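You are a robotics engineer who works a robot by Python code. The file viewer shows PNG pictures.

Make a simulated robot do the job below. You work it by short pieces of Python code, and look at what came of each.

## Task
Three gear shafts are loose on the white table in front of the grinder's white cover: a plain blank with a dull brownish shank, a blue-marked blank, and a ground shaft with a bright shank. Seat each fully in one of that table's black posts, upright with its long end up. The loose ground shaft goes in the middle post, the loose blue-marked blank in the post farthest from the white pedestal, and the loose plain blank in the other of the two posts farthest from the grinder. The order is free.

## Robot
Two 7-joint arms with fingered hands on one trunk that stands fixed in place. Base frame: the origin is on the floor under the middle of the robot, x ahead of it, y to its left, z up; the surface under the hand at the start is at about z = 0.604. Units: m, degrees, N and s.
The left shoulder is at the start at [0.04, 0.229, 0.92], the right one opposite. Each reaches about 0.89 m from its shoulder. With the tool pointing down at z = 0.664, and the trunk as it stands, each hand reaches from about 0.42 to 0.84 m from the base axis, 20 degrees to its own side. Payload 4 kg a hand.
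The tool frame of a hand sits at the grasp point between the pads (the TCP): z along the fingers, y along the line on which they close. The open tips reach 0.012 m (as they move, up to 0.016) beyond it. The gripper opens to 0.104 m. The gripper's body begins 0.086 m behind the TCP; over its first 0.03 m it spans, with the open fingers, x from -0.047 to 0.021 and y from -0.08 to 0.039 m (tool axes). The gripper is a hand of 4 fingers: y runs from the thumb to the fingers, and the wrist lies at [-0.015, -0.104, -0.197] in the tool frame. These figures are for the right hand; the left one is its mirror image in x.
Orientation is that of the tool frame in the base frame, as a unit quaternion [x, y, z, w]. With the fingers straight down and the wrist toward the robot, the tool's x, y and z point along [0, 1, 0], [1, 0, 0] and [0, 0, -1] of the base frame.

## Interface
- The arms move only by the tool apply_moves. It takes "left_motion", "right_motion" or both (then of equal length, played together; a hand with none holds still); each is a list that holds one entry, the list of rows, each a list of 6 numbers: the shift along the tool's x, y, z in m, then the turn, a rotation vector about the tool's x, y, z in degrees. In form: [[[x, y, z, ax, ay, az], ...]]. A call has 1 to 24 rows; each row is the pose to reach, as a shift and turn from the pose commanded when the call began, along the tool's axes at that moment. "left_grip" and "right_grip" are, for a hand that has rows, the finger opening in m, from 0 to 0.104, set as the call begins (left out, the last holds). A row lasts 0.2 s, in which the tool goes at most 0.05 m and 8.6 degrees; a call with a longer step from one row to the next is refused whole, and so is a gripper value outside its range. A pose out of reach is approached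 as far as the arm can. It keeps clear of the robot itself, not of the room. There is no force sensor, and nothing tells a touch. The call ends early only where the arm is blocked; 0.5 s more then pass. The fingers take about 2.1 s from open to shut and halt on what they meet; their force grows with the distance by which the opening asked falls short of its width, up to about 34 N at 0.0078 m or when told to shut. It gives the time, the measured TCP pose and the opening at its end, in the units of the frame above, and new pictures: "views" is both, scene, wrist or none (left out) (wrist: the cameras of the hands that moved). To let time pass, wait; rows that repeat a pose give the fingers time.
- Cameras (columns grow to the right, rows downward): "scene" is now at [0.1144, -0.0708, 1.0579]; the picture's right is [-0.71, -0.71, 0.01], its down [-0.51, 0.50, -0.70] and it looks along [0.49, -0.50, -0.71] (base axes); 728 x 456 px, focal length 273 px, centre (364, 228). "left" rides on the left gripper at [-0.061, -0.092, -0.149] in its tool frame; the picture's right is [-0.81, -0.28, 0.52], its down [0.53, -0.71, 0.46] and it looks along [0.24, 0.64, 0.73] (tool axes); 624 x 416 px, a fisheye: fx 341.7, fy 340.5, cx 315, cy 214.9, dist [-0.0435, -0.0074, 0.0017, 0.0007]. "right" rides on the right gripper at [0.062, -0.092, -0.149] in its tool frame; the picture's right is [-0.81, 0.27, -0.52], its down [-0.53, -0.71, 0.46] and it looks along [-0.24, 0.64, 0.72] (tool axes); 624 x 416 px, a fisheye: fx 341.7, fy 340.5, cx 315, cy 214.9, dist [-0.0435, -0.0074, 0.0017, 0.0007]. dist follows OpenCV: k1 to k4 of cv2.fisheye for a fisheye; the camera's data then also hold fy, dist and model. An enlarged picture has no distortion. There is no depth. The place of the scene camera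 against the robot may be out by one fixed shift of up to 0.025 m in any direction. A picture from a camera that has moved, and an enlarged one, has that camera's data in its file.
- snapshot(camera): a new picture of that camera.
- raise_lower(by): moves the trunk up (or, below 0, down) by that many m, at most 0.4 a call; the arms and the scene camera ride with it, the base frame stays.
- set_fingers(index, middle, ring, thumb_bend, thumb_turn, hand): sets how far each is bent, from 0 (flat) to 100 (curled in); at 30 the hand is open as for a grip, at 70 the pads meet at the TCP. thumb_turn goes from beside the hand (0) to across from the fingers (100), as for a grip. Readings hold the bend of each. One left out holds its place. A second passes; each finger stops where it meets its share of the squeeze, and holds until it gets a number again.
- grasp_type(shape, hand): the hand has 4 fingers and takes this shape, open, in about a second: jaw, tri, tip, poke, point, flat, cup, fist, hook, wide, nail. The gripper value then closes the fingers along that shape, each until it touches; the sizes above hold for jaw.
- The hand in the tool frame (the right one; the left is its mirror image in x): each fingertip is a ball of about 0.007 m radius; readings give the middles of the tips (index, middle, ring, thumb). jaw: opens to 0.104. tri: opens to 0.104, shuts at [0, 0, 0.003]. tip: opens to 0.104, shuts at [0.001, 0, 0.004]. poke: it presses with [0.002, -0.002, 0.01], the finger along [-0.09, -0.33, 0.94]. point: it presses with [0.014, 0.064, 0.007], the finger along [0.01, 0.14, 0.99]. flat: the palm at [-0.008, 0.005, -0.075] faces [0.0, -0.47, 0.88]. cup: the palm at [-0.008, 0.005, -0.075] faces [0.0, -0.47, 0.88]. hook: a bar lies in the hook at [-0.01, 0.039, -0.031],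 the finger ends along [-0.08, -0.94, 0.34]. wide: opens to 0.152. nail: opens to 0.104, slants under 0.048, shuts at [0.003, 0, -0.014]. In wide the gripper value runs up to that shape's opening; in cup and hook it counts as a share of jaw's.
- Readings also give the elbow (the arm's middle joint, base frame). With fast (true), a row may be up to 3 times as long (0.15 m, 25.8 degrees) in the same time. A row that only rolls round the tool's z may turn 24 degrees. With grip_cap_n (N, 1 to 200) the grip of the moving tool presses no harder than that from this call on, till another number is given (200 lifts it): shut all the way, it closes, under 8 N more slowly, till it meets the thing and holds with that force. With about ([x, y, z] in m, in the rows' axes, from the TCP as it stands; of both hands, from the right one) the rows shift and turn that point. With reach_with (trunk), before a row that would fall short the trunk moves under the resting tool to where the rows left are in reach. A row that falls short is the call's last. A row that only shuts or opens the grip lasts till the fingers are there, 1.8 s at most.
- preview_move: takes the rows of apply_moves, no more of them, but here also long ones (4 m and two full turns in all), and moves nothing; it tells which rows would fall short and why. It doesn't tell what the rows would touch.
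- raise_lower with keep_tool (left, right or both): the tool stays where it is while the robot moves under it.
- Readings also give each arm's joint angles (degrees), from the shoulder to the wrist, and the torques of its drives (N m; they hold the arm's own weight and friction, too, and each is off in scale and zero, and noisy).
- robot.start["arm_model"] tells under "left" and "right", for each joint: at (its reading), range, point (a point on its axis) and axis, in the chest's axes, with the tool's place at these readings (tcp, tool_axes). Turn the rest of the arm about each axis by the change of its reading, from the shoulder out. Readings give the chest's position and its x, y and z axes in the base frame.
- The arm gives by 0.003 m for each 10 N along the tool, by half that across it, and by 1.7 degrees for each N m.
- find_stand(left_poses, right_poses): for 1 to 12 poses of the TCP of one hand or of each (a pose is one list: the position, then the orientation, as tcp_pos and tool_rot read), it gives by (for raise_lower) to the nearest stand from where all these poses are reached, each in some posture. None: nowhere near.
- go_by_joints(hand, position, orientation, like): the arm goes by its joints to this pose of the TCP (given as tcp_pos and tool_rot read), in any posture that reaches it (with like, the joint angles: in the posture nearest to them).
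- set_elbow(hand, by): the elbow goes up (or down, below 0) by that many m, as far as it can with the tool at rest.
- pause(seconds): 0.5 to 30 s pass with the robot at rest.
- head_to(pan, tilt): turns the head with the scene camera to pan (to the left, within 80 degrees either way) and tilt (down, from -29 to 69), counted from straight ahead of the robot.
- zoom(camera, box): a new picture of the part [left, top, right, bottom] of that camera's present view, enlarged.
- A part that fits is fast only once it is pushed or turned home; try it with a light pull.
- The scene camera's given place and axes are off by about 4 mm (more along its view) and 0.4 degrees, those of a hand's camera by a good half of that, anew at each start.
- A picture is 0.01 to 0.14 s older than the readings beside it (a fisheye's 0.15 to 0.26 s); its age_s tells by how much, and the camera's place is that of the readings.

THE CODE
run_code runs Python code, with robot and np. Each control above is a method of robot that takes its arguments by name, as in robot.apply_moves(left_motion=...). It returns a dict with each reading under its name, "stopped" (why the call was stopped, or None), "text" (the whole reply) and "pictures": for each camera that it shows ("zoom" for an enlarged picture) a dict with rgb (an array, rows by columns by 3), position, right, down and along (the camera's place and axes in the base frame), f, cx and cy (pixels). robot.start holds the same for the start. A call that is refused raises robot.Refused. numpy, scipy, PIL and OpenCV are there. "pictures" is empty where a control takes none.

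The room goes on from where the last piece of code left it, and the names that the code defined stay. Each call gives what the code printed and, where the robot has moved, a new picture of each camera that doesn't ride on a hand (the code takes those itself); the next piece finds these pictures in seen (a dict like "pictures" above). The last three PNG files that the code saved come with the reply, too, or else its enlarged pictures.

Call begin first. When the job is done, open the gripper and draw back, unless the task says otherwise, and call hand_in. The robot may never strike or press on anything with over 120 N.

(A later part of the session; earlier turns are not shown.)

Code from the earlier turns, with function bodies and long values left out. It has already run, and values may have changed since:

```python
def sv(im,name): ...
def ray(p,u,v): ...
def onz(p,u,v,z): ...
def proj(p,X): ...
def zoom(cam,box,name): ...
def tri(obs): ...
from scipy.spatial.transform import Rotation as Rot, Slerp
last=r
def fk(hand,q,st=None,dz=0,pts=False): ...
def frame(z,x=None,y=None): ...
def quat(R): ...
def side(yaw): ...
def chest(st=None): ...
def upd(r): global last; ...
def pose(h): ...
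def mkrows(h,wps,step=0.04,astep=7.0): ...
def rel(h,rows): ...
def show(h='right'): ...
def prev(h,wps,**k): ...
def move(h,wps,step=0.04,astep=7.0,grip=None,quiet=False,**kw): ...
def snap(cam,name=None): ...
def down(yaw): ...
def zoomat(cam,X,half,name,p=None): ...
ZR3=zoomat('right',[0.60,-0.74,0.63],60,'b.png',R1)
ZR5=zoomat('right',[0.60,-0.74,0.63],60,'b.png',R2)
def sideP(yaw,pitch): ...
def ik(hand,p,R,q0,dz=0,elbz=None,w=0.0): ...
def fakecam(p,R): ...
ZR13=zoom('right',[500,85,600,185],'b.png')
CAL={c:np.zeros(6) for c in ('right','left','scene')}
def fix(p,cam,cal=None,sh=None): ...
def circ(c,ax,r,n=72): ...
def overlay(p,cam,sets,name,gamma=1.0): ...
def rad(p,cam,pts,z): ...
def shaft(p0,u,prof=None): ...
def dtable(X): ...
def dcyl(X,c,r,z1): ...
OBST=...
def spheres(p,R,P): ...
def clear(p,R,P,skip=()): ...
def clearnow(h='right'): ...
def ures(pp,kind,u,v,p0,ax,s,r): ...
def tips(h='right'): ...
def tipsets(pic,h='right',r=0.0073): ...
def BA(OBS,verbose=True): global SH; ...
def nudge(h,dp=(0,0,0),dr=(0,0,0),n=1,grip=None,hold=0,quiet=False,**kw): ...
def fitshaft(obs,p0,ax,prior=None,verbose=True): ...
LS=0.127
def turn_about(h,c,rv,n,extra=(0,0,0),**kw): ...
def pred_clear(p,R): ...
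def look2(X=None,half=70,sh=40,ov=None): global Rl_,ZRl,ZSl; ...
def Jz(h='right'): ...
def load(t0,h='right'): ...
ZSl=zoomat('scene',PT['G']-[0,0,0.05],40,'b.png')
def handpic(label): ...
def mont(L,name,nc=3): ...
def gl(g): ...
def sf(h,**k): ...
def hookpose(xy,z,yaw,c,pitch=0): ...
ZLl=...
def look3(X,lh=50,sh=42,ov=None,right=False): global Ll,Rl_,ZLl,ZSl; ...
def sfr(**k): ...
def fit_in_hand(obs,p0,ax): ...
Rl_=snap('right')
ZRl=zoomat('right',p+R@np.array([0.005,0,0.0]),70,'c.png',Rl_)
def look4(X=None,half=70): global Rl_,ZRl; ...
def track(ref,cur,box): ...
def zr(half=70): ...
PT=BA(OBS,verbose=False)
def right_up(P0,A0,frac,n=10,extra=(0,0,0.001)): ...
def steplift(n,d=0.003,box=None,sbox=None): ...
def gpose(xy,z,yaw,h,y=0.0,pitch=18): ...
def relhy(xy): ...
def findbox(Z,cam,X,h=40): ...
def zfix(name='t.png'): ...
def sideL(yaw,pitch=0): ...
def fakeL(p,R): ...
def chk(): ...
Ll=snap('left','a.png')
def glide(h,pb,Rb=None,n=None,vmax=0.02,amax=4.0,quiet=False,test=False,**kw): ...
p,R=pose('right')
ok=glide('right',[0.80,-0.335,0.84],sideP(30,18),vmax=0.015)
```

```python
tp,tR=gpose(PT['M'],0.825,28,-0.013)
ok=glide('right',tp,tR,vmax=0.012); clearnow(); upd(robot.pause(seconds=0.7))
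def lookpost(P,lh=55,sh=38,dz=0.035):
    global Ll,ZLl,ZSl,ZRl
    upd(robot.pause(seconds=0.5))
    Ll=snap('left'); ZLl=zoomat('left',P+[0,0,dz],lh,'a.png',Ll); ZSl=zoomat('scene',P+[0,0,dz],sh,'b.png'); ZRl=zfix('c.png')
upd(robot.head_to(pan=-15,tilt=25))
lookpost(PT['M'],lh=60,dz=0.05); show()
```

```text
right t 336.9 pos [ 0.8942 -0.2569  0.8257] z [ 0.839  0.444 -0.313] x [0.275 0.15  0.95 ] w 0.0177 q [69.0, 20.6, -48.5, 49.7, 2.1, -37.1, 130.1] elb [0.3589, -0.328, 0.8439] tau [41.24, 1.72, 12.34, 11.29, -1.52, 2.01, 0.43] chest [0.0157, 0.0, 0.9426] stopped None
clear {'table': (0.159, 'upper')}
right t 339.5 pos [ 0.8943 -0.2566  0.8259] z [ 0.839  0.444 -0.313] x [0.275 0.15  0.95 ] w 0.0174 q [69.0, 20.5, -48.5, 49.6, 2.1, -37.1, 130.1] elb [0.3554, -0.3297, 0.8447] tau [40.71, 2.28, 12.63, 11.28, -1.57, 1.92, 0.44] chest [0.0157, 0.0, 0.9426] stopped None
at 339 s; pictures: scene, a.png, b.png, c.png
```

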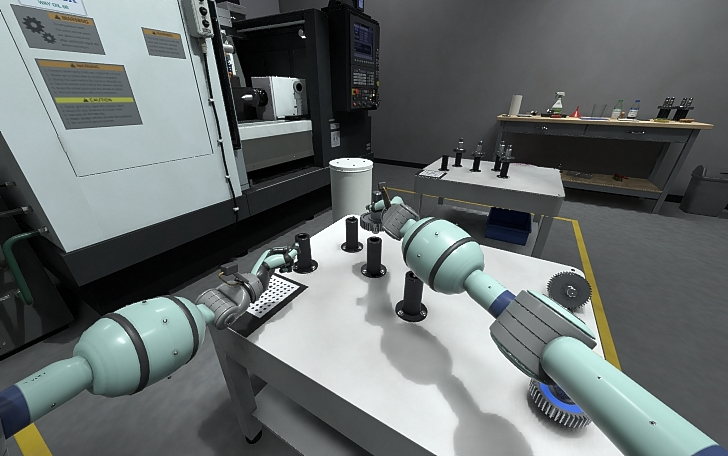

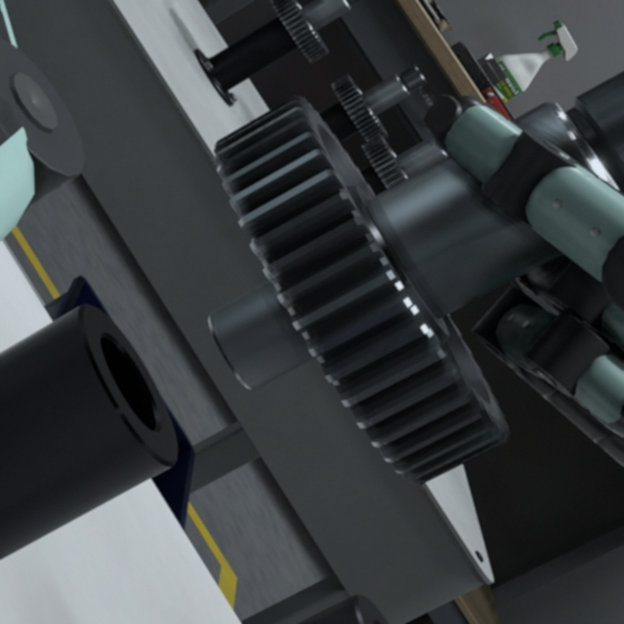

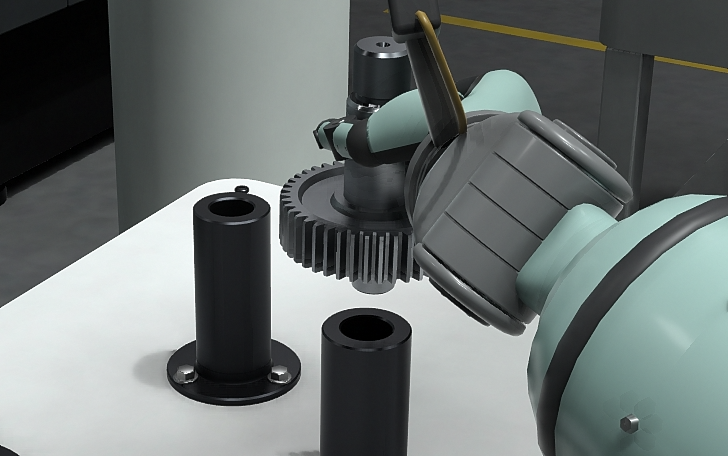

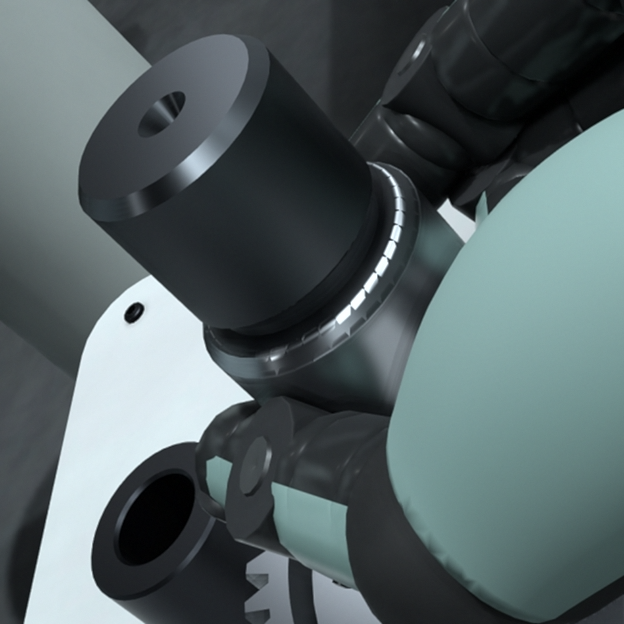

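```python
def anchor(Z,cam,X,u,v):
    pp=fix(Z,cam); d=ray(pp,u,v); w=np.array(X)-pp['position']; w/=np.linalg.norm(w)
    ax=np.cross(d,w); Q=Rot.from_rotvec(ax).as_matrix()
    A=dict(pp); A.update(right=Q@pp['right'],down=Q@pp['down'],along=Q@pp['along']); print('anchor',cam,np.degrees(np.linalg.norm(ax)).round(2)); return A
CAL['raw']=np.zeros(6)
AL=anchor(ZLl,'left',PT['M'],129,382); AS=anchor(ZSl,'scene',PT['M'],366,327)
obs=[(AL,'raw','sil',240,300,0,0.011),(AL,'raw','sil',275,378,0,0.011),(AL,'raw','circ',223,355,0.0,0.0098),(AL,'raw','sil',255,118,0,0.0465),(AL,'raw','sil',465,466,0,0.0465),(AL,'raw','sil',410,179,0,0.0165),(AL,'raw','sil',500,284,0,0.0165),
(AS,'raw','sil',353,283,0,0.011),(AS,'raw','sil',395,283,0,0.011),(AS,'raw','circ',374,294,0.0005,0.0105),(AS,'raw','pt',383,45,LS,0),(AS,'raw','sil',280,220,0,0.0465),(AS,'raw','sil',344,180,0,0.0165),(ZRl,'right','pt',161,114,LS,0)]
P1,A1=fitshaft(obs,PT['M']+[0,0,0.027],[0,0,1]); print('foot-post',(P1-PT['M']).round(4))
post=lambda P:[(circ(P,[0,0,1],0.0144),(255,0,0)),(circ(P,[0,0,1],0.0225),(0,255,0))]
overlay(AL,'raw',shaft(P1,A1)+post(PT['M']),'a.png',0.7); overlay(AS,'raw',shaft(P1,A1)+post(PT['M']),'b.png',0.7)
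p,R=pose('right'); print('in tool',R.T@(P1-p),R.T@A1)
```

```text
anchor left 0.27
anchor scene 0.16
p0 [ 0.8767 -0.2604  0.7447] axis [ 0.027 -0.028  0.999] tilt 2.2 res [-0.2 -1.1  0.2  1.6  1.6 -0.8 -0.3 -1.   0.2 -0.2  0.1 -0.9  1.1  1.1
  0.1 -0.2  1.6 -1.2]
foot-post [-0.0075 -0.0006  0.0277]
in tool [-0.08257098 -0.00520111  0.00896263] [ 0.95221124  0.04172693 -0.30257662]
at 339 s; pictures: a.png, b.png
```

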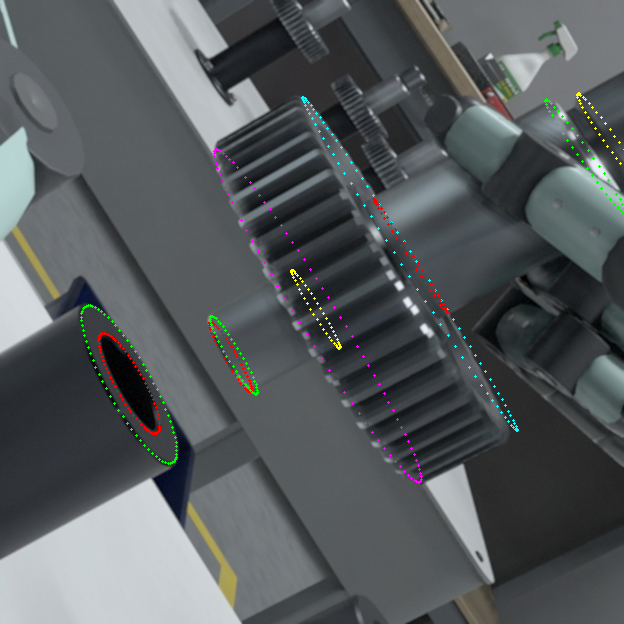

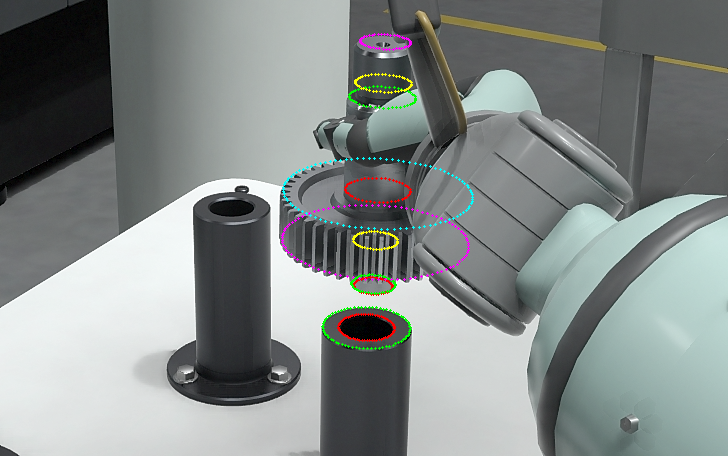

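```python
def fine(dp,dr=(0,0,0),c=None,n=6):
    p,R=pose('right'); ss=(1-np.cos(np.pi*np.arange(1,n+1)/n))/2; rows=[]
    c=p if c is None else np.array(c)
    for s in ss:
        Q=Rot.from_rotvec(np.radians(np.array(dr,float))*s).as_matrix(); rows.append((c+Q@(p-c)+np.array(dp)*s,Q@R))
    upd(robot.apply_moves(right_motion=[rel('right',rows)])); show()
fine((0.0062,0.0,-0.020),(-1.2,0,0),P1,n=8); clearnow()
lookpost(PT['M'],lh=40,dz=0.02)
```

```text
right t 341.2 pos [ 0.9011 -0.2565  0.8056] z [ 0.84   0.438 -0.319] x [0.274 0.165 0.947] w 0.0175 q [68.8, 18.2, -48.3, 44.3, -1.5, -33.4, 131.8] elb [0.3592, -0.3159, 0.8381] tau [41.87, 1.52, 11.39, 11.62, -1.54, 1.86, 0.53] chest [0.0157, 0.0, 0.9426] stopped None
clear {'table': (0.156, 'upper')}
at 342 s; pictures: scene, a.png, b.png, c.png
```

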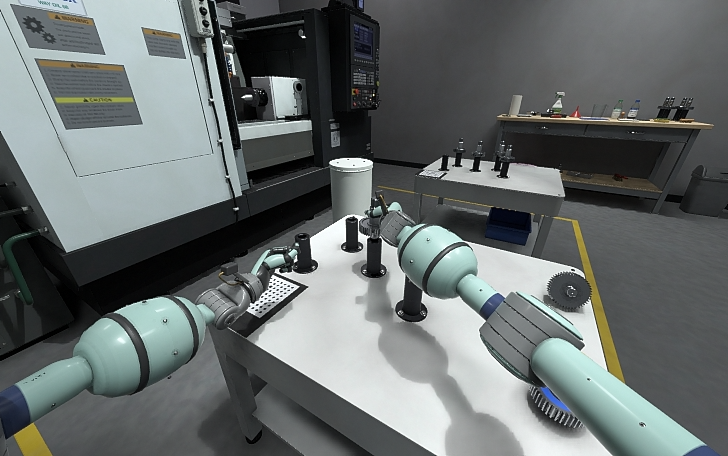

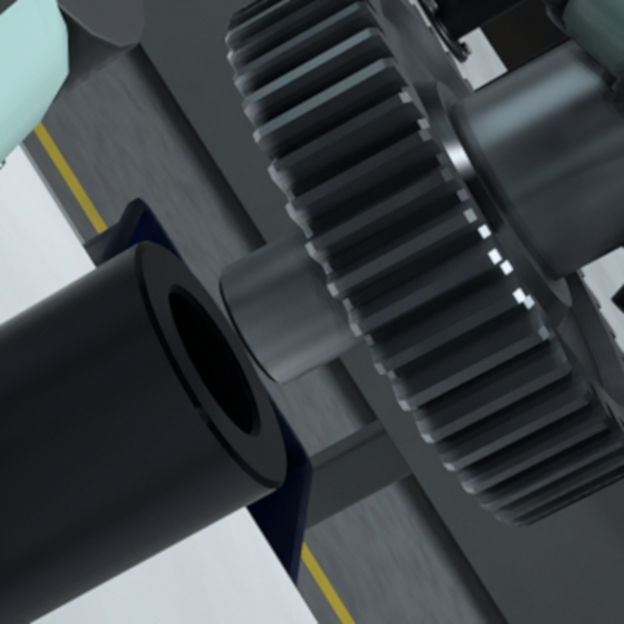

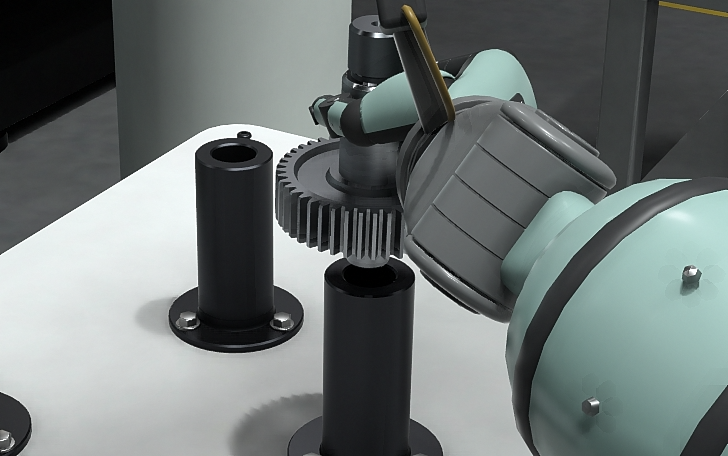

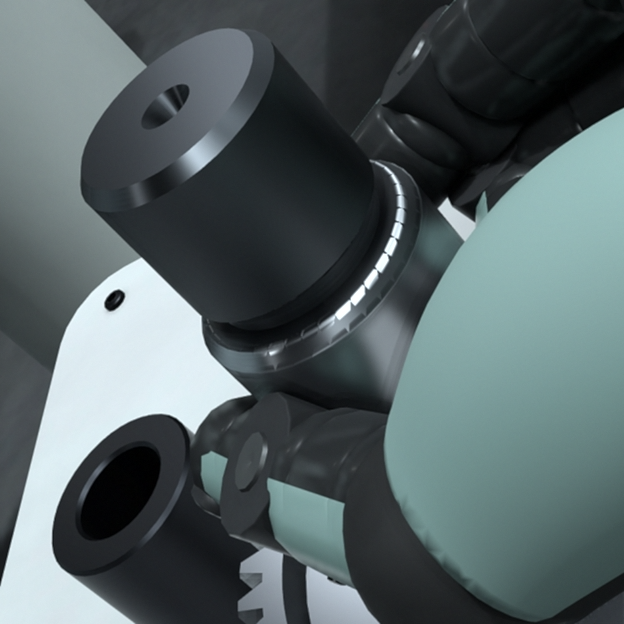

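```python
AL=anchor(ZLl,'left',PT['M'],213,360); AS=anchor(ZSl,'scene',PT['M'],370,275)
obs=[(AL,'raw','sil',250,254,0,0.011),(AL,'raw','sil',320,364,0,0.011),(AL,'raw','circ',237,335,0.0,0.0098),(AL,'raw','sil',490,82,0,0.0165),(AL,'raw','sil',600,255,0,0.0165),
(AS,'raw','sil',347,258,0,0.011),(AS,'raw','sil',389,258,0,0.011),(AS,'raw','circ',368,268,0.0005,0.0105),(AS,'raw','sil',349,45,0,0.0137),(AS,'raw','sil',339,160,0,0.0165)]
P1,A1=fitshaft(obs,PT['M']+[0,0,0.007],[0,0,1]); print('foot-post',(P1-PT['M']).round(4))
overlay(AL,'raw',shaft(P1,A1)+post(PT['M']),'a.png',0.7); overlay(AS,'raw',shaft(P1,A1)+post(PT['M']),'b.png',0.7)
```

```text
anchor left 0.29
anchor scene 0.12
p0 [ 0.8858 -0.259   0.7254] axis [-0.007 -0.014  1.   ] tilt 0.9 res [-0.3 -0.3 -0.1 -0.2 -0.2 -0.3 -0.3  0.1 -0.   0.1]
foot-post [0.0015 0.0008 0.0084]
at 342 s; pictures: a.png, b.png
```

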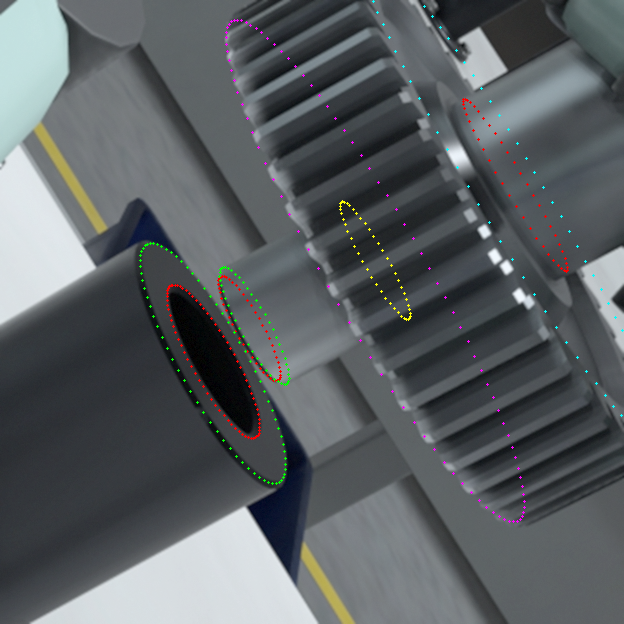

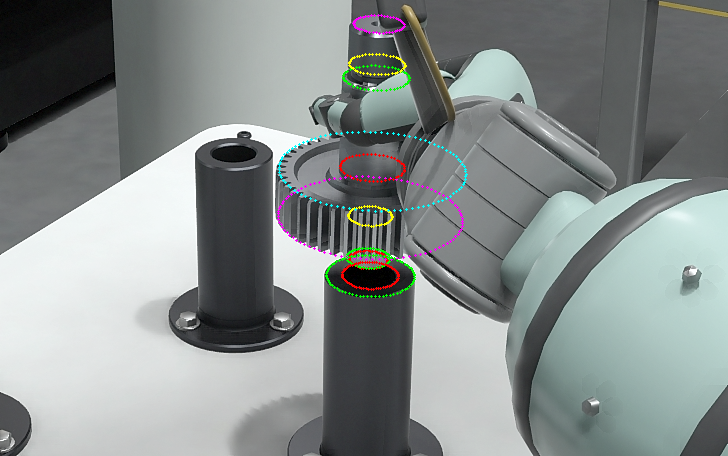

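```python
TAUL=np.array(last['right_joint torques'])
fine((-0.0015,-0.0008,-0.003),n=4)
fine((0,0,-0.012),n=8); load(TAUL); clearnow()
lookpost(PT['M'],lh=40,dz=0.02)
```

```text
right t 342.6 pos [ 0.8998 -0.2547  0.8013] z [ 0.841  0.437 -0.318] x [0.27  0.17  0.948] w 0.0175 q [68.3, 18.3, -48.2, 44.7, -2.3, -33.5, 132.2] elb [0.3562, -0.3137, 0.8372] tau [40.82, 3.01, 11.7, 12.35, -1.62, 1.72, 0.5] chest [0.0158, 0.0001, 0.9426] stopped None
right t 344.2 pos [ 0.9018 -0.2551  0.7899] z [ 0.842  0.433 -0.32 ] x [0.273 0.169 0.947] w 0.0175 q [67.5, 17.8, -47.8, 43.7, -3.9, -32.3, 133.3] elb [0.3573, -0.314, 0.8364] tau [40.96, 1.96, 11.14, 12.36, -1.53, 1.87, 0.55] chest [0.0157, 0.0, 0.9426] stopped None
dtau [-0.35 -0.07 -0.2   0.68 -0.1   0.03  0.07] Jz [ 0.845  0.009  0.236  0.345 -0.062  0.129  0.037] Fz -0.1
clear {'table': (0.149, 'upper'), 'D': (0.067, 'hand'), 'M': (0.068, 'hand')}
at 345 s; pictures: scene, a.png, b.png, c.png
```

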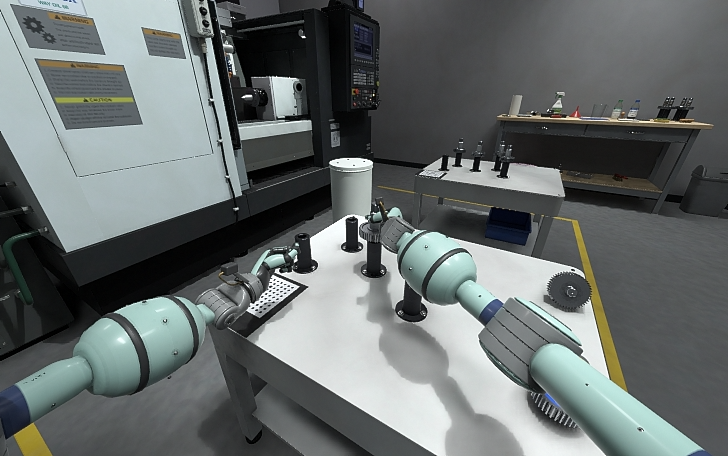

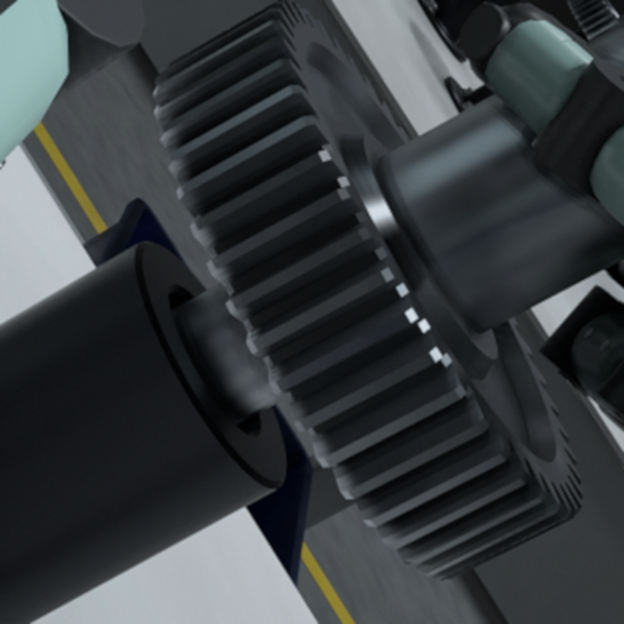

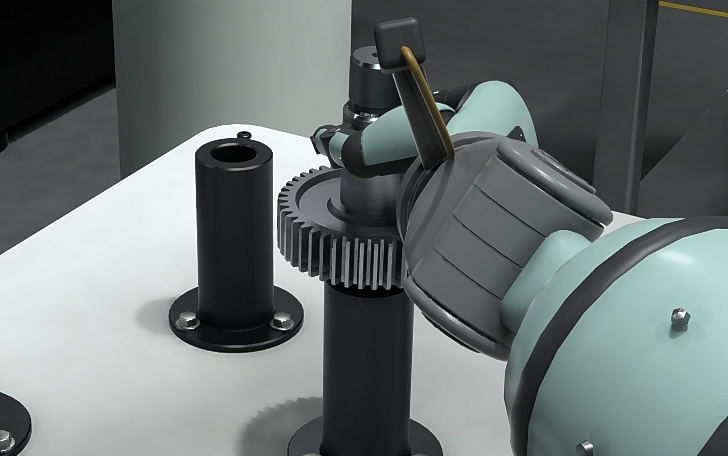

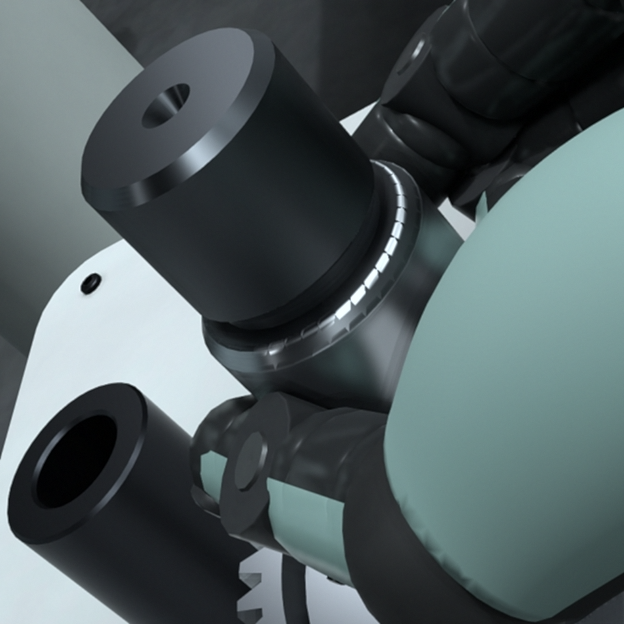

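```python
fine((0,0,-0.014),n=8); load(TAUL)
for i in range(5):
    fine((0,0,-0.003),n=3); upd(robot.pause(seconds=0.5)); load(TAUL)
    J=Jz(); dt=np.array(last['right_joint torques'])-TAUL; F=dt@J[:,2]/(J[:,2]@J[:,2])
    if F<-14: break
clearnow(); lookpost(PT['M'],lh=45,dz=0.02)
```

```text
right t 346.8 pos [ 0.8998 -0.2564  0.7752] z [ 0.841  0.437 -0.318] x [0.27  0.17  0.948] w 0.0175 q [66.3, 17.1, -47.7, 41.9, -6.7, -30.4, 135.7] elb [0.3553, -0.3094, 0.8307] tau [40.54, 2.82, 10.77, 12.16, -1.51, 1.57, 0.49] chest [0.0148, -0.0001, 0.9481] stopped None
dtau [-0.77  0.79 -0.57  0.48 -0.08 -0.27  0.01] Jz [ 0.844  0.01   0.226  0.349 -0.059  0.121  0.037] Fz -0.7
right t 347.7 pos [ 0.8983 -0.256   0.7731] z [ 0.843  0.435 -0.318] x [0.27  0.17  0.948] w 0.0174 q [66.0, 17.1, -47.6, 41.9, -7.2, -30.3, 136.0] elb [0.354, -0.3079, 0.8286] tau [40.7, 2.15, 10.5, 12.17, -1.42, 1.65, 0.5] chest [0.0149, -0.0001, 0.9481] stopped None
dtau [-0.53  0.23 -0.74  0.54  0.07 -0.2   0.01] Jz [ 0.844  0.01   0.226  0.349 -0.059  0.12   0.037] Fz -0.5
right t 349.0 pos [ 0.8986 -0.2556  0.773 ] z [ 0.842  0.434 -0.321] x [0.272 0.173 0.947] w 0.0174 q [66.1, 16.9, -47.5, 41.4, -7.4, -30.0, 136.1] elb [0.3573, -0.3079, 0.8307] tau [37.3, 1.68, 9.81, 11.13, -1.18, 1.44, 0.48] chest [0.0145, 0.0001, 0.9482] stopped None
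dtau [-3.84  0.2  -2.32 -1.8   0.44 -0.66 -0.13] Jz [ 0.844  0.011  0.223  0.35  -0.058  0.12   0.037] Fz -5.0
right t 350.4 pos [ 0.8992 -0.2544  0.7719] z [ 0.84   0.436 -0.323] x [0.273 0.176 0.946] w 0.0173 q [66.3, 16.6, -47.6, 40.6, -7.4, -29.7, 135.7] elb [0.3558, -0.3065, 0.8336] tau [30.74, 1.05, 6.71, 7.96, -0.48, 0.88, 0.29] chest [0.0133, 0.0006, 0.9476] stopped None
dtau [-13.62  -1.88  -5.73  -4.99   1.25  -1.12  -0.37] Jz [ 0.846  0.01   0.219  0.349 -0.057  0.121  0.037] Fz -16.3
clear {'table': (0.148, 'upper'), 'D': (0.05, 'hand'), 'M': (0.054, 'hand')}
at 351 s; pictures: scene, a.png, b.png, c.png
```

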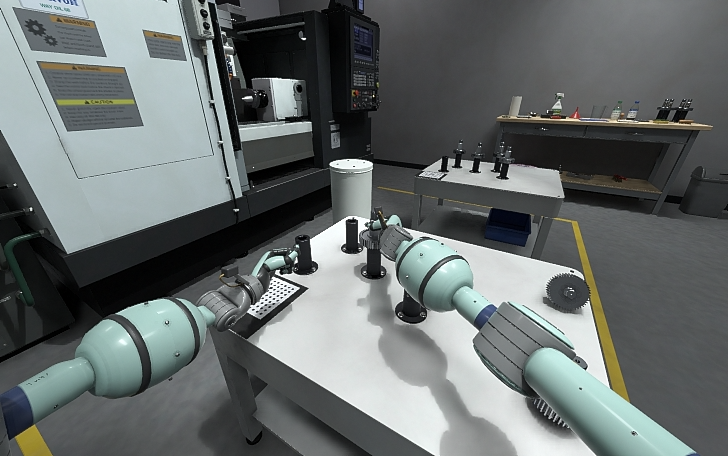

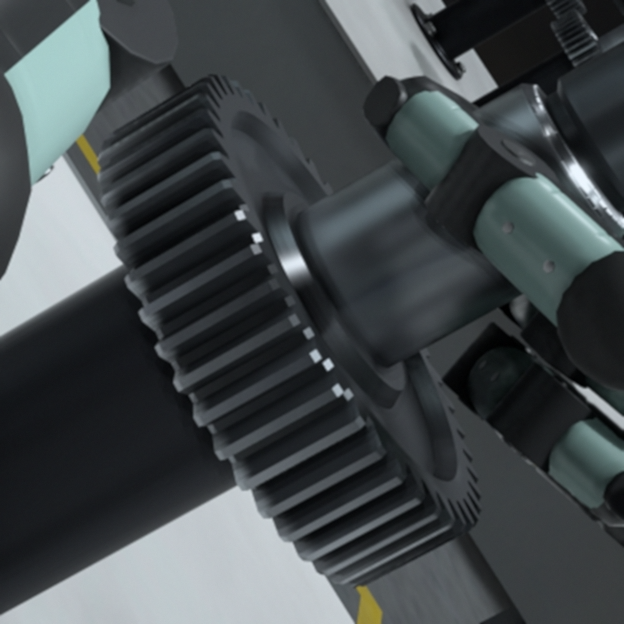

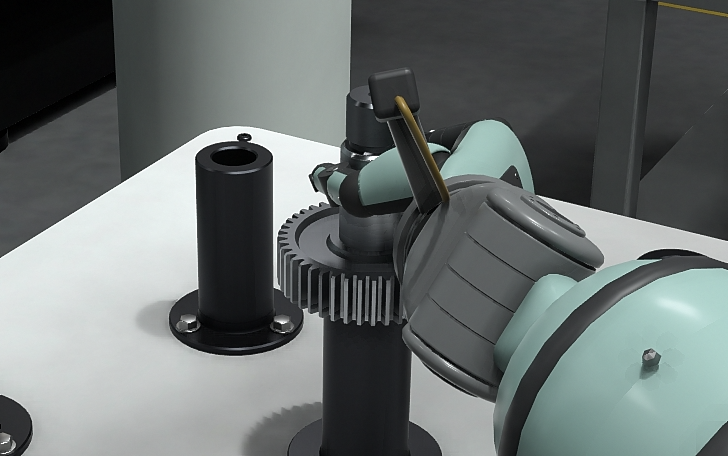

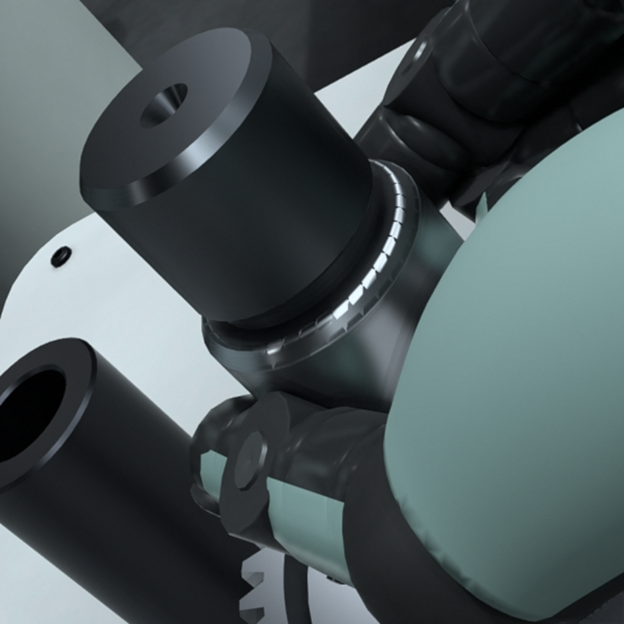

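```python
sfr(index=58,thumb_bend=54)
sfr(index=42,thumb_bend=40)
h_,y_,hG,yG=relhy(PT['M']); print(h_,y_)
p,R=pose('right')
glide('right',p-0.045*hG+[0,0,0.015],n=8); clearnow()
p,R=pose('right')
glide('right',p-0.03*hG+[0,0,0.07],n=8); clearnow()
lookpost(PT['M'],lh=70,dz=0.03)
seat=shaft(PT['M']-[0,0,0.025],[0,0,1])
overlay(ZLl,'left',seat,'c.png')
```

```text
{'index': 58, 'thumb_bend': 54} [59.0, 100.0, 100.0, 55.0, 100.0] [[-0.0001, 0.0249, 0.0003], [-0.0094, -0.0007, -0.0602], [-0.025, -0.0038, -0.0648], [0.0012, -0.0226, 0.0009]] [26.5, -0.73, 4.22, 6.07, -0.29, 0.57, -0.12]
{'index': 42, 'thumb_bend': 40} [42.0, 100.0, 100.0, 40.0, 100.0] [[0.0055, 0.0429, 0.0044], [-0.0094, -0.0007, -0.0602], [-0.025, -0.0038, -0.0648], [-0.0022, -0.0475, 0.0033]] [25.97, -0.45, 4.81, 6.72, -0.32, 0.66, -0.11]
-0.015652886978571933 -0.003195344472216479
right t 357.4 pos [ 0.8613 -0.275   0.7831] z [ 0.842  0.436 -0.319] x [0.272 0.169 0.947] w 0.0752 q [61.1, 26.6, -48.6, 60.2, -2.4, -38.5, 135.3] elb [0.3287, -0.3656, 0.81] tau [24.49, 3.07, 7.86, 5.42, -0.47, 0.43, -0.14] chest [0.0129, -0.0014, 0.9455] stopped None
clear {'table': (0.126, 'upper'), 'blue': (0.043, 'upper'), 'D': (0.05, 'hand')}
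right t 359.4 pos [ 0.8335 -0.289   0.8514] z [ 0.842  0.436 -0.318] x [0.271 0.169 0.948] w 0.0752 q [63.2, 33.6, -47.9, 73.4, 6.3, -47.8, 130.0] elb [0.3153, -0.4022, 0.8301] tau [23.06, 4.44, 9.6, 4.86, -0.66, 0.37, -0.02] chest [0.0121, -0.0009, 0.9461] stopped None
clear {'table': (0.146, 'upper'), 'blue': (0.041, 'upper')}
at 360 s; pictures: scene, a.png, b.png, c.png
```

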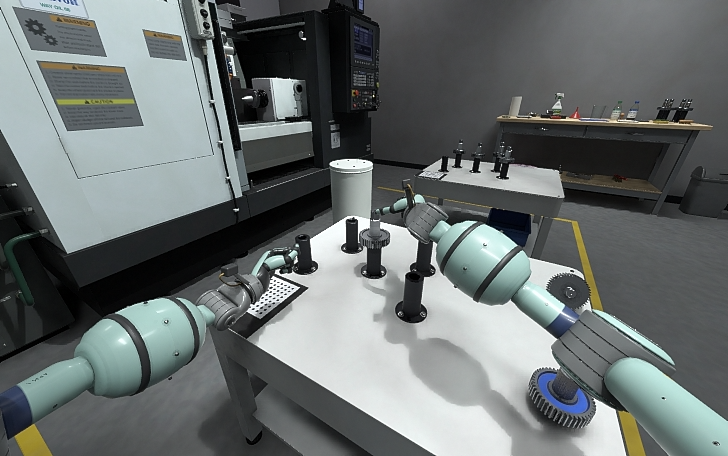

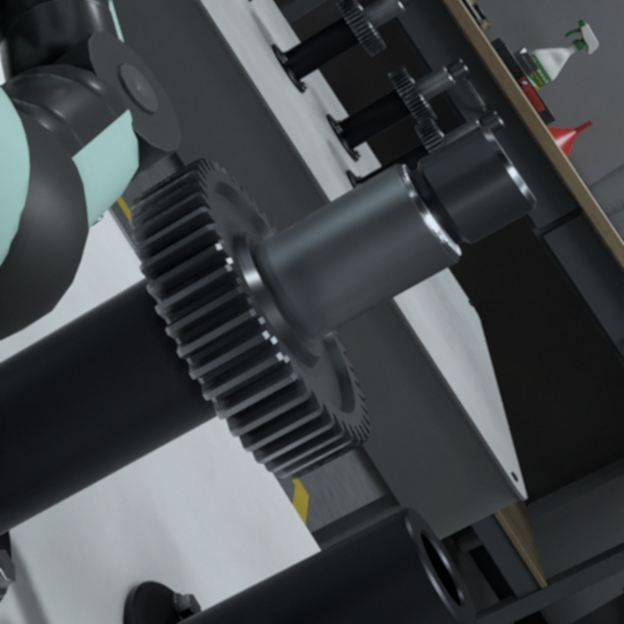

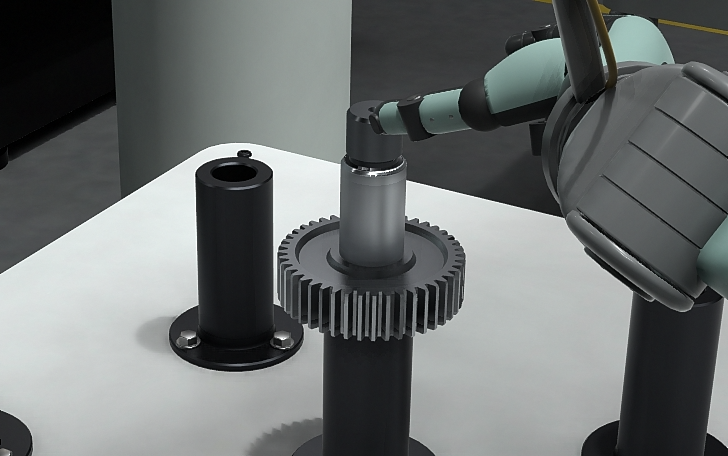

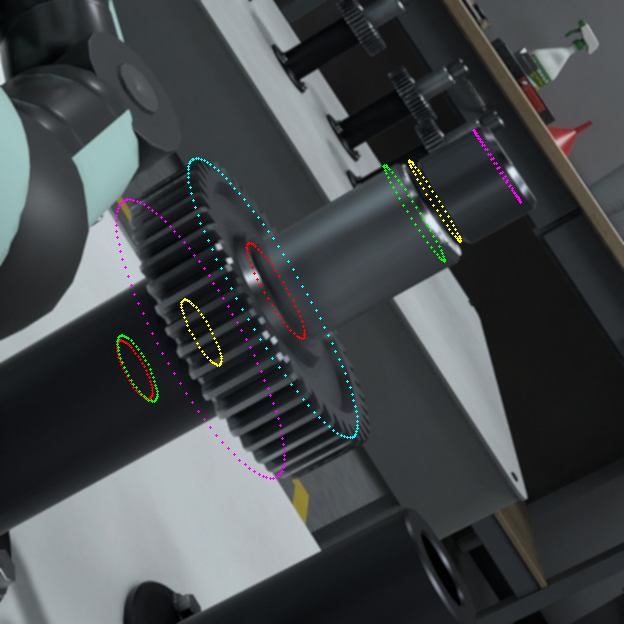

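```python
OBST['M']=[(PT['M'],0.024,0.717),(PT['M'],0.047,0.745),(PT['M'],0.017,0.82)]
obs=[(ZR3,'right','pt',271,357,0,0),(ZR5,'right','pt',389,401,0,0),(ZR13,'right','pt',424,315,0,0),
(ZR5,'right','circ',243,62,0.1255,0.0137),(ZR5,'right','sil',195,120,0,0.0137),(ZR5,'right','sil',285,88,0,0.0137),
(ZR3,'right','circ',408,65,0.1255,0.0137),(ZR3,'right','sil',367,85,0,0.0137),(ZR3,'right','sil',456,110,0,0.0137),
(ZR13,'right','circ',145,340,0.1255,0.0137),(ZR13,'right','sil',170,313,0,0.0137),(ZR13,'right','sil',170,365,0,0.0137),
(ZR3,'right','circ',106,262,0.025,0.0465),(ZR3,'right','circ',340,437,0.025,0.0465),(ZR5,'right','circ',285,468,0.025,0.0465),(ZR5,'right','circ',530,280,0.025,0.0465),(ZR13,'right','circ',385,206,0.025,0.0465),(ZR13,'right','circ',462,295,0.025,0.0465)]
PL,UL=fitshaft(obs,PT['Ps'],[0.665,-0.635,-0.39])
print('psi',np.degrees(np.arctan2(UL[1],UL[0])),'elev',np.degrees(np.arcsin(UL[2])))
print('low rim',circ(PL+UL*0.051,UL,0.0465)[:,2].min(),'low tip',circ(PL+UL*0.1255,UL,0.0137)[:,2].min(),'gear c',PL+UL*0.038)
overlay(ZR5,'right',shaft(PL,UL),'a.png'); overlay(ZR13,'right',shaft(PL,UL),'b.png')
pp=fix(ZR5,'right'); E=[onz(pp,412,30,0.603),onz(pp,505,580,0.603)]; print(E,[e[0]+e[1] for e in E])
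```

```text
p0 [ 0.5785 -0.6987  0.6672] axis [ 0.683 -0.611 -0.401] tilt 113.6 res [-0.2  0.4 -0.2 -0.6 -0.4  0.4  0.5 -0.1  0.1 -0.3 -0.2 -0.2 -1.6 -0.5
 -0.1 -0.1 -0.3  0.6 -0.1 -0.2 -0.2 -0.1 -0.6 -0.5]
psi -41.80853393053105 elev -23.643558577419654
low rim 0.6041651169793402 low tip 0.6043306365275651 gear c [ 0.60442221 -0.72192257  0.65197075]
[array([ 0.65011163, -0.8627518 ,  0.603     ]), array([ 0.5164331 , -0.73068127,  0.603     ])] [np.float64(-0.21264017569828897), np.float64(-0.21424816232495603)]
at 360 s; pictures: a.png, b.png
```

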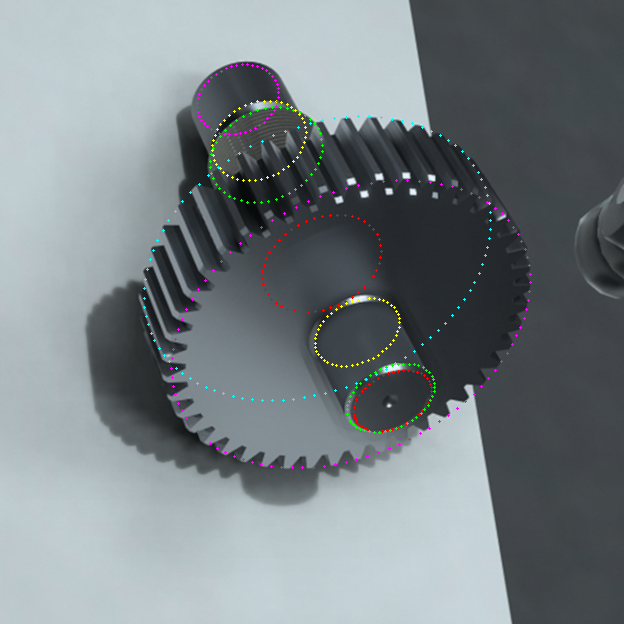

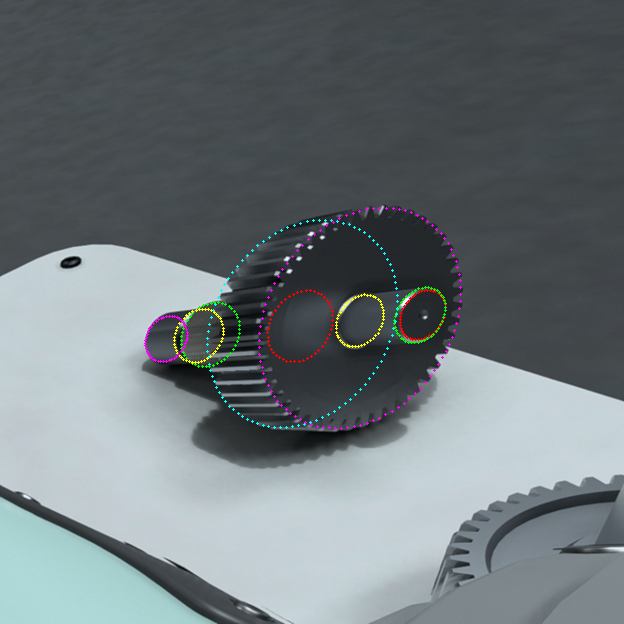

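```python
psi=np.degrees(np.arctan2(UL[1],UL[0])); hL=np.array([np.cos(np.radians(psi)),np.sin(np.radians(psi)),0]); xL=np.array([-hL[1],hL[0],0]); ZV=np.array([0,0,1.])
def lead(l,h=None):
    h=hL if h is None else h; l=np.radians(l); return frame(np.sin(l)*h-np.cos(l)*ZV,y=np.cos(l)*h+np.sin(l)*ZV)
e0=np.degrees(np.arcsin(UL[2]))
def uv(e,h=None):
    h=hL if h is None else h; e=np.radians(e); return np.cos(e)*h+np.sin(e)*ZV,-np.sin(e)*h+np.cos(e)*ZV
PIV1=PL+UL*0.051-uv(e0)[1]*0.0465; PIV1[2]=0.6038
def gpt(e,s,r,piv1=None,h=None):
    piv1=PIV1 if piv1 is None else piv1; h=hL if h is None else h; u,v=uv(e,h)
    if e<=0: return piv1+u*(s-0.051)+v*(r+0.0465)
    return piv1-0.026*h+u*(s-0.025)+v*(r+0.0465)
TIPM=np.array([-0.011,0.018,0.004])
def tcp_for(e,l,extra=0.0,r=0.033,piv1=None,h=None):
    R=lead(l,h); return gpt(e,0.058+extra,r,piv1,h)-R@TIPM,R
qn=np.array([60,30,-60,50,80,-60,30.])
for dz in (0,-0.04):
  for e,l,ex in [(e0,10,0.012),(e0,10,0),(0,10,0),(28,30,0),(50,35,0)]:
    p_,R_=tcp_for(e,l,ex)
    q,er,ea,PP=ik('right',p_,R_,qn,dz=dz,elbz=0.93,w=0.03)
    print(dz,round(e),l,p_.round(3),q.round(0),round(er,4),PP[3].round(2),np.linalg.norm(PP[5]-PP[1]).round(3),clear(p_,R_,PP,skip=['lying']))
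Rl=sideL(-115,10); LP2=(np.array([0.60,0.02,0.88])+Rl@np.array([-0.015,0.104,0.197]),Rl); print(LP2[0],proj(fakeL(*LP2),[PL,PT['Bl']]))
pl,Rl0=pose('left')
prev('left',[(pl+[-0.03,0,0.08],Rl0),LP2])
```

```text
0 -24 10 [ 0.63 -0.73  0.67] [  89.   62. -113.   44.   76.  -32.   43.] 0.0 [ 0.24 -0.52  0.93] 0.635 {'table': (0.119, 'hand')}
0 -24 10 [ 0.622 -0.722  0.675] [  88.   65. -108.   51.   68.  -35.   47.] 0.0 [ 0.22 -0.53  0.93] 0.623 {'table': (0.124, 'hand')}
0 0 10 [ 0.598 -0.702  0.684] [  86.   72. -100.   65.   57.  -42.   55.] 0.0 [ 0.19 -0.55  0.93] 0.591 {'table': (0.133, 'hand')}
0 28 30 [ 0.568 -0.675  0.684] [  86.   82. -109.   89.    9.  -45.  101.] 0.0 [ 0.13 -0.57  0.93] 0.512 {'table': (0.116, 'hand'), 'blue': (0.059, 'fore')}
0 50 35 [ 0.545 -0.654  0.673] [  87.   84. -115.   97.   -3.  -52.  113.] 0.0 [ 0.11 -0.57  0.93] 0.483 {'table': (0.097, 'hand'), 'blue': (0.016, 'fore')}
-0.04 -24 10 [ 0.63 -0.73  0.67] [ 104.   61. -133.   47.   86.  -31.   43.] 0.0 [ 0.24 -0.52  0.93] 0.629 {'table': (0.119, 'hand')}
-0.04 -24 10 [ 0.622 -0.722  0.675] [ 105.   64. -128.   53.   77.  -34.   47.] 0.0 [ 0.22 -0.53  0.93] 0.618 {'table': (0.124, 'hand')}
-0.04 0 10 [ 0.598 -0.702  0.684] [ 108.   71. -124.   66.   64.  -41.   55.] 0.0 [ 0.19 -0.55  0.93] 0.586 {'table': (0.133, 'hand')}
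-0.04 28 30 [ 0.568 -0.675  0.684] [ 125.   81. -147.   92.   15.  -45.  100.] 0.0 [ 0.12 -0.57  0.92] 0.503 {'table': (0.116, 'hand'), 'blue': (0.059, 'fore')}
-0.04 50 35 [ 0.545 -0.654  0.673] [ 123.   86. -147.  100.    2.  -52.  107.] 0.0 [ 0.1  -0.57  0.91] 0.47 {'table': (0.097, 'hand'), 'blue': (0.016, 'fore')}
[ 0.61116425 -0.20214315  0.86056343] [[371.57831906 305.54445478]
 [421.476259   425.36041043]]
preview: every row is in reach
left fingertips at the last pose, as now bent (base frame): [[0.631, -0.152, 0.876], [0.63, -0.149, 0.862], [0.631, -0.14, 0.847], [0.636, -0.197, 0.884]]
at 360 s; pictures: scene
```

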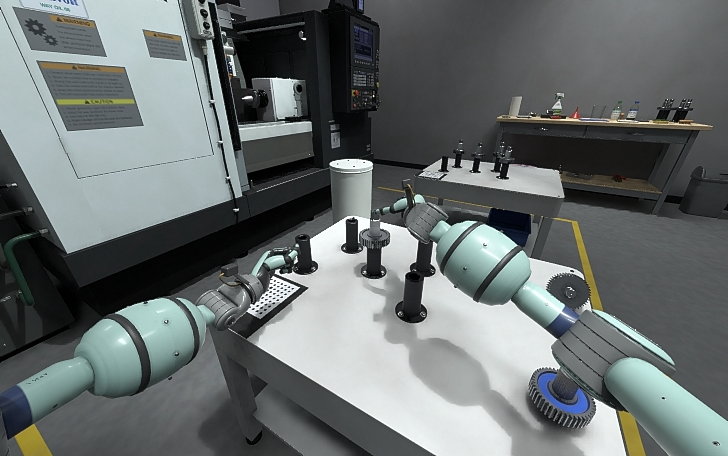

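```python
p,R=pose('right')
glide('right',[0.76,-0.36,0.90],sideP(25,25),vmax=0.03); clearnow()
upd(robot.set_elbow(hand='right',by=0.08)); show(); clearnow()
upd(robot.grasp_type(shape='jaw',hand='right'))
w=[([0.62,-0.58,0.88],sideP(30,50)),([0.59,-0.68,0.82],lead(12))]
t=prev('right',w+[(tcp_for(e0,10,0.012)[0]+[0,0,0.05],lead(10)),tcp_for(e0,10,0.012)])
if 'every row' in t:
    move('right',w[:1],step=0.03,astep=6); clearnow()
    move('right',w[1:],step=0.03,astep=6); clearnow()
    pl,Rl0=pose('left')
    move('left',[(pl+[-0.03,0,0.08],Rl0),LP2],step=0.03,astep=6)
    upd(robot.head_to(pan=-45,tilt=35))
```

```text
right t 361.3 pos [ 0.7571 -0.3607  0.9023] z [ 0.822  0.382 -0.422] x [0.382 0.181 0.907] w 0.0752 q [64.3, 48.7, -45.5, 90.8, 21.3, -62.2, 122.9] elb [0.2672, -0.4734, 0.8588] tau [20.56, 4.66, 10.59, 2.89, -0.62, 0.46, -0.13] chest [0.0119, -0.001, 0.9459] stopped None
clear {'table': (0.177, 'upper'), 'blue': (0.078, 'upper')}
right t 362.9 pos [ 0.757  -0.3604  0.9024] z [ 0.822  0.382 -0.422] x [0.382 0.181 0.907] w 0.0752 q [87.4, 56.0, -80.8, 90.9, 27.6, -55.2, 140.9] elb [0.2571, -0.4996, 0.9401] tau [19.43, 1.01, 12.65, 0.1, -0.66, 0.27, -0.11] chest [0.0129, -0.0004, 0.9445] stopped None
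clear {'table': (0.258, 'upper')}
preview: every row is in reach
right fingertips at the last pose, as now bent (base frame): [[0.679, -0.763, 0.676], [0.667, -0.775, 0.675], [0.652, -0.783, 0.677], [0.588, -0.69, 0.658]]
right t 366.4 pos [ 0.6231 -0.5789  0.8803] z [ 0.559  0.328 -0.761] x [0.661 0.378 0.648] w 0.0965 q [92.9, 80.2, -80.2, 86.7, 65.0, -55.2, 86.1] elb [0.1282, -0.5624, 0.9565] tau [12.63, -0.44, 11.84, 0.33, -0.45, 0.47, 0.0] chest [0.0123, 0.0016, 0.9486] stopped None
  err [0.0031 0.0011 0.0003] 0.52
clear {'table': (0.294, 'upper')}
right t 368.6 pos [ 0.5883 -0.6802  0.8192] z [ 0.152 -0.141 -0.978] x [ 0.67   0.742 -0.003] w 0.0965 q [92.3, 77.0, -84.2, 75.5, 54.2, -60.8, 47.5] elb [0.149, -0.5575, 0.954] tau [13.92, -0.52, 11.48, 0.07, -0.42, 0.41, -0.04] chest [0.0122, 0.0016, 0.9486] stopped None
  err [-0.0017 -0.0002 -0.0008] 0.33
clear {'table': (0.268, 'hand')}
left t 371.9 pos [ 0.6133 -0.2065  0.86  ] z [-0.409 -0.896 -0.175] x [ 0.069  0.161 -0.984] w 0.0 q [100.7, 4.5, -122.8, 64.1, 52.1, 28.7, 139.5] elb [0.3837, 0.2327, 0.9984] tau [25.1, -0.17, 3.85, -3.17, -0.17, 0.34, 0.01] chest [0.0132, -0.0009, 0.9501] stopped None
  err [ 0.0021 -0.0044 -0.0006] 0.58
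at 373 s; pictures: scene
```

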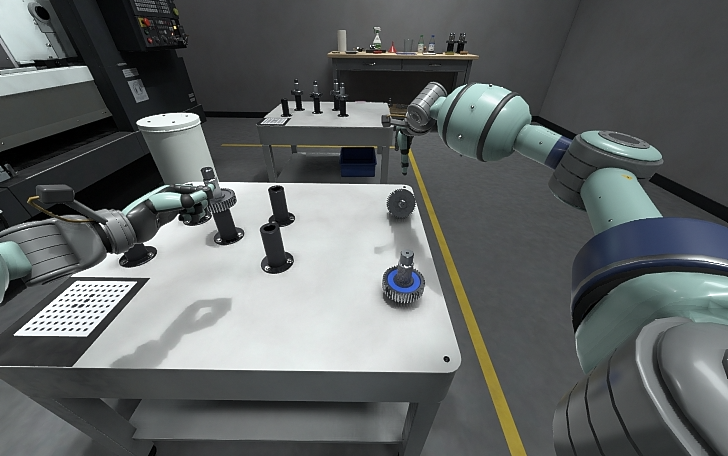

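```python
sfr(index=62,middle=62,ring=62,thumb_bend=8); upd(robot.pause(seconds=1.0)); print(last['right_bend'],last['right_fingertips'])
p_,R_=tcp_for(e0,10,0.014)
glide('right',p_+[0,0,0.055],R_,vmax=0.02); clearnow()
GC=PL+UL*0.038
def lookL(X,ov=None,tipsov=False,lh=36,sh=38):
    global Ll,ZLl,ZSl,Rl_,ZRl
    upd(robot.pause(seconds=0.5))
    Ll=snap('left'); ZLl=zoomat('left',X,lh,'a.png',Ll); ZSl=zoomat('scene',X,sh,'b.png'); Rl_=snap('right'); ZRl=zoomat('right',X,110,'c.png',Rl_)
    if ov is not None:
        for Z,c,n in ((ZLl,'left','a.png'),(ZSl,'scene','b.png'),(ZRl,'right','c.png')): overlay(Z,c,ov+(tipsets(Z) if tipsov else []),n,0.8)
lookL(GC+[0,0,0.025],shaft(PL,UL),True)
```

```text
{'index': 62, 'middle': 62, 'ring': 62, 'thumb_bend': 8} [56.0, 62.0, 62.0, 0.0, 98.0] [[0.0065, 0.0242, 0.0059], [-0.0099, 0.0169, 0.0042], [-0.0279, 0.0183, -0.0003], [-0.0015, -0.0757, -0.0059]] [14.22, -0.4, 11.28, -0.01, -0.45, 0.4, -0.03]
[62.0, 62.0, 62.0, 0.0, 98.0] [[0.0058, 0.0171, 0.0038], [-0.0099, 0.0169, 0.0042], [-0.0279, 0.0183, -0.0003], [-0.0015, -0.0757, -0.0059]]
right t 380.4 pos [ 0.6296 -0.7323  0.7249] z [ 0.13  -0.114 -0.985] x [0.665 0.747 0.001] w 0.0786 q [82.3, 64.2, -85.2, 46.4, 64.1, -43.9, 35.3] elb [0.2148, -0.5274, 0.9332] tau [17.0, 2.99, 8.51, -0.12, -0.26, 0.55, 0.0] chest [0.0132, -0.0009, 0.9501] stopped None
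clear {'table': (0.174, 'hand')}
at 381 s; pictures: scene, a.png, b.png, c.png
```

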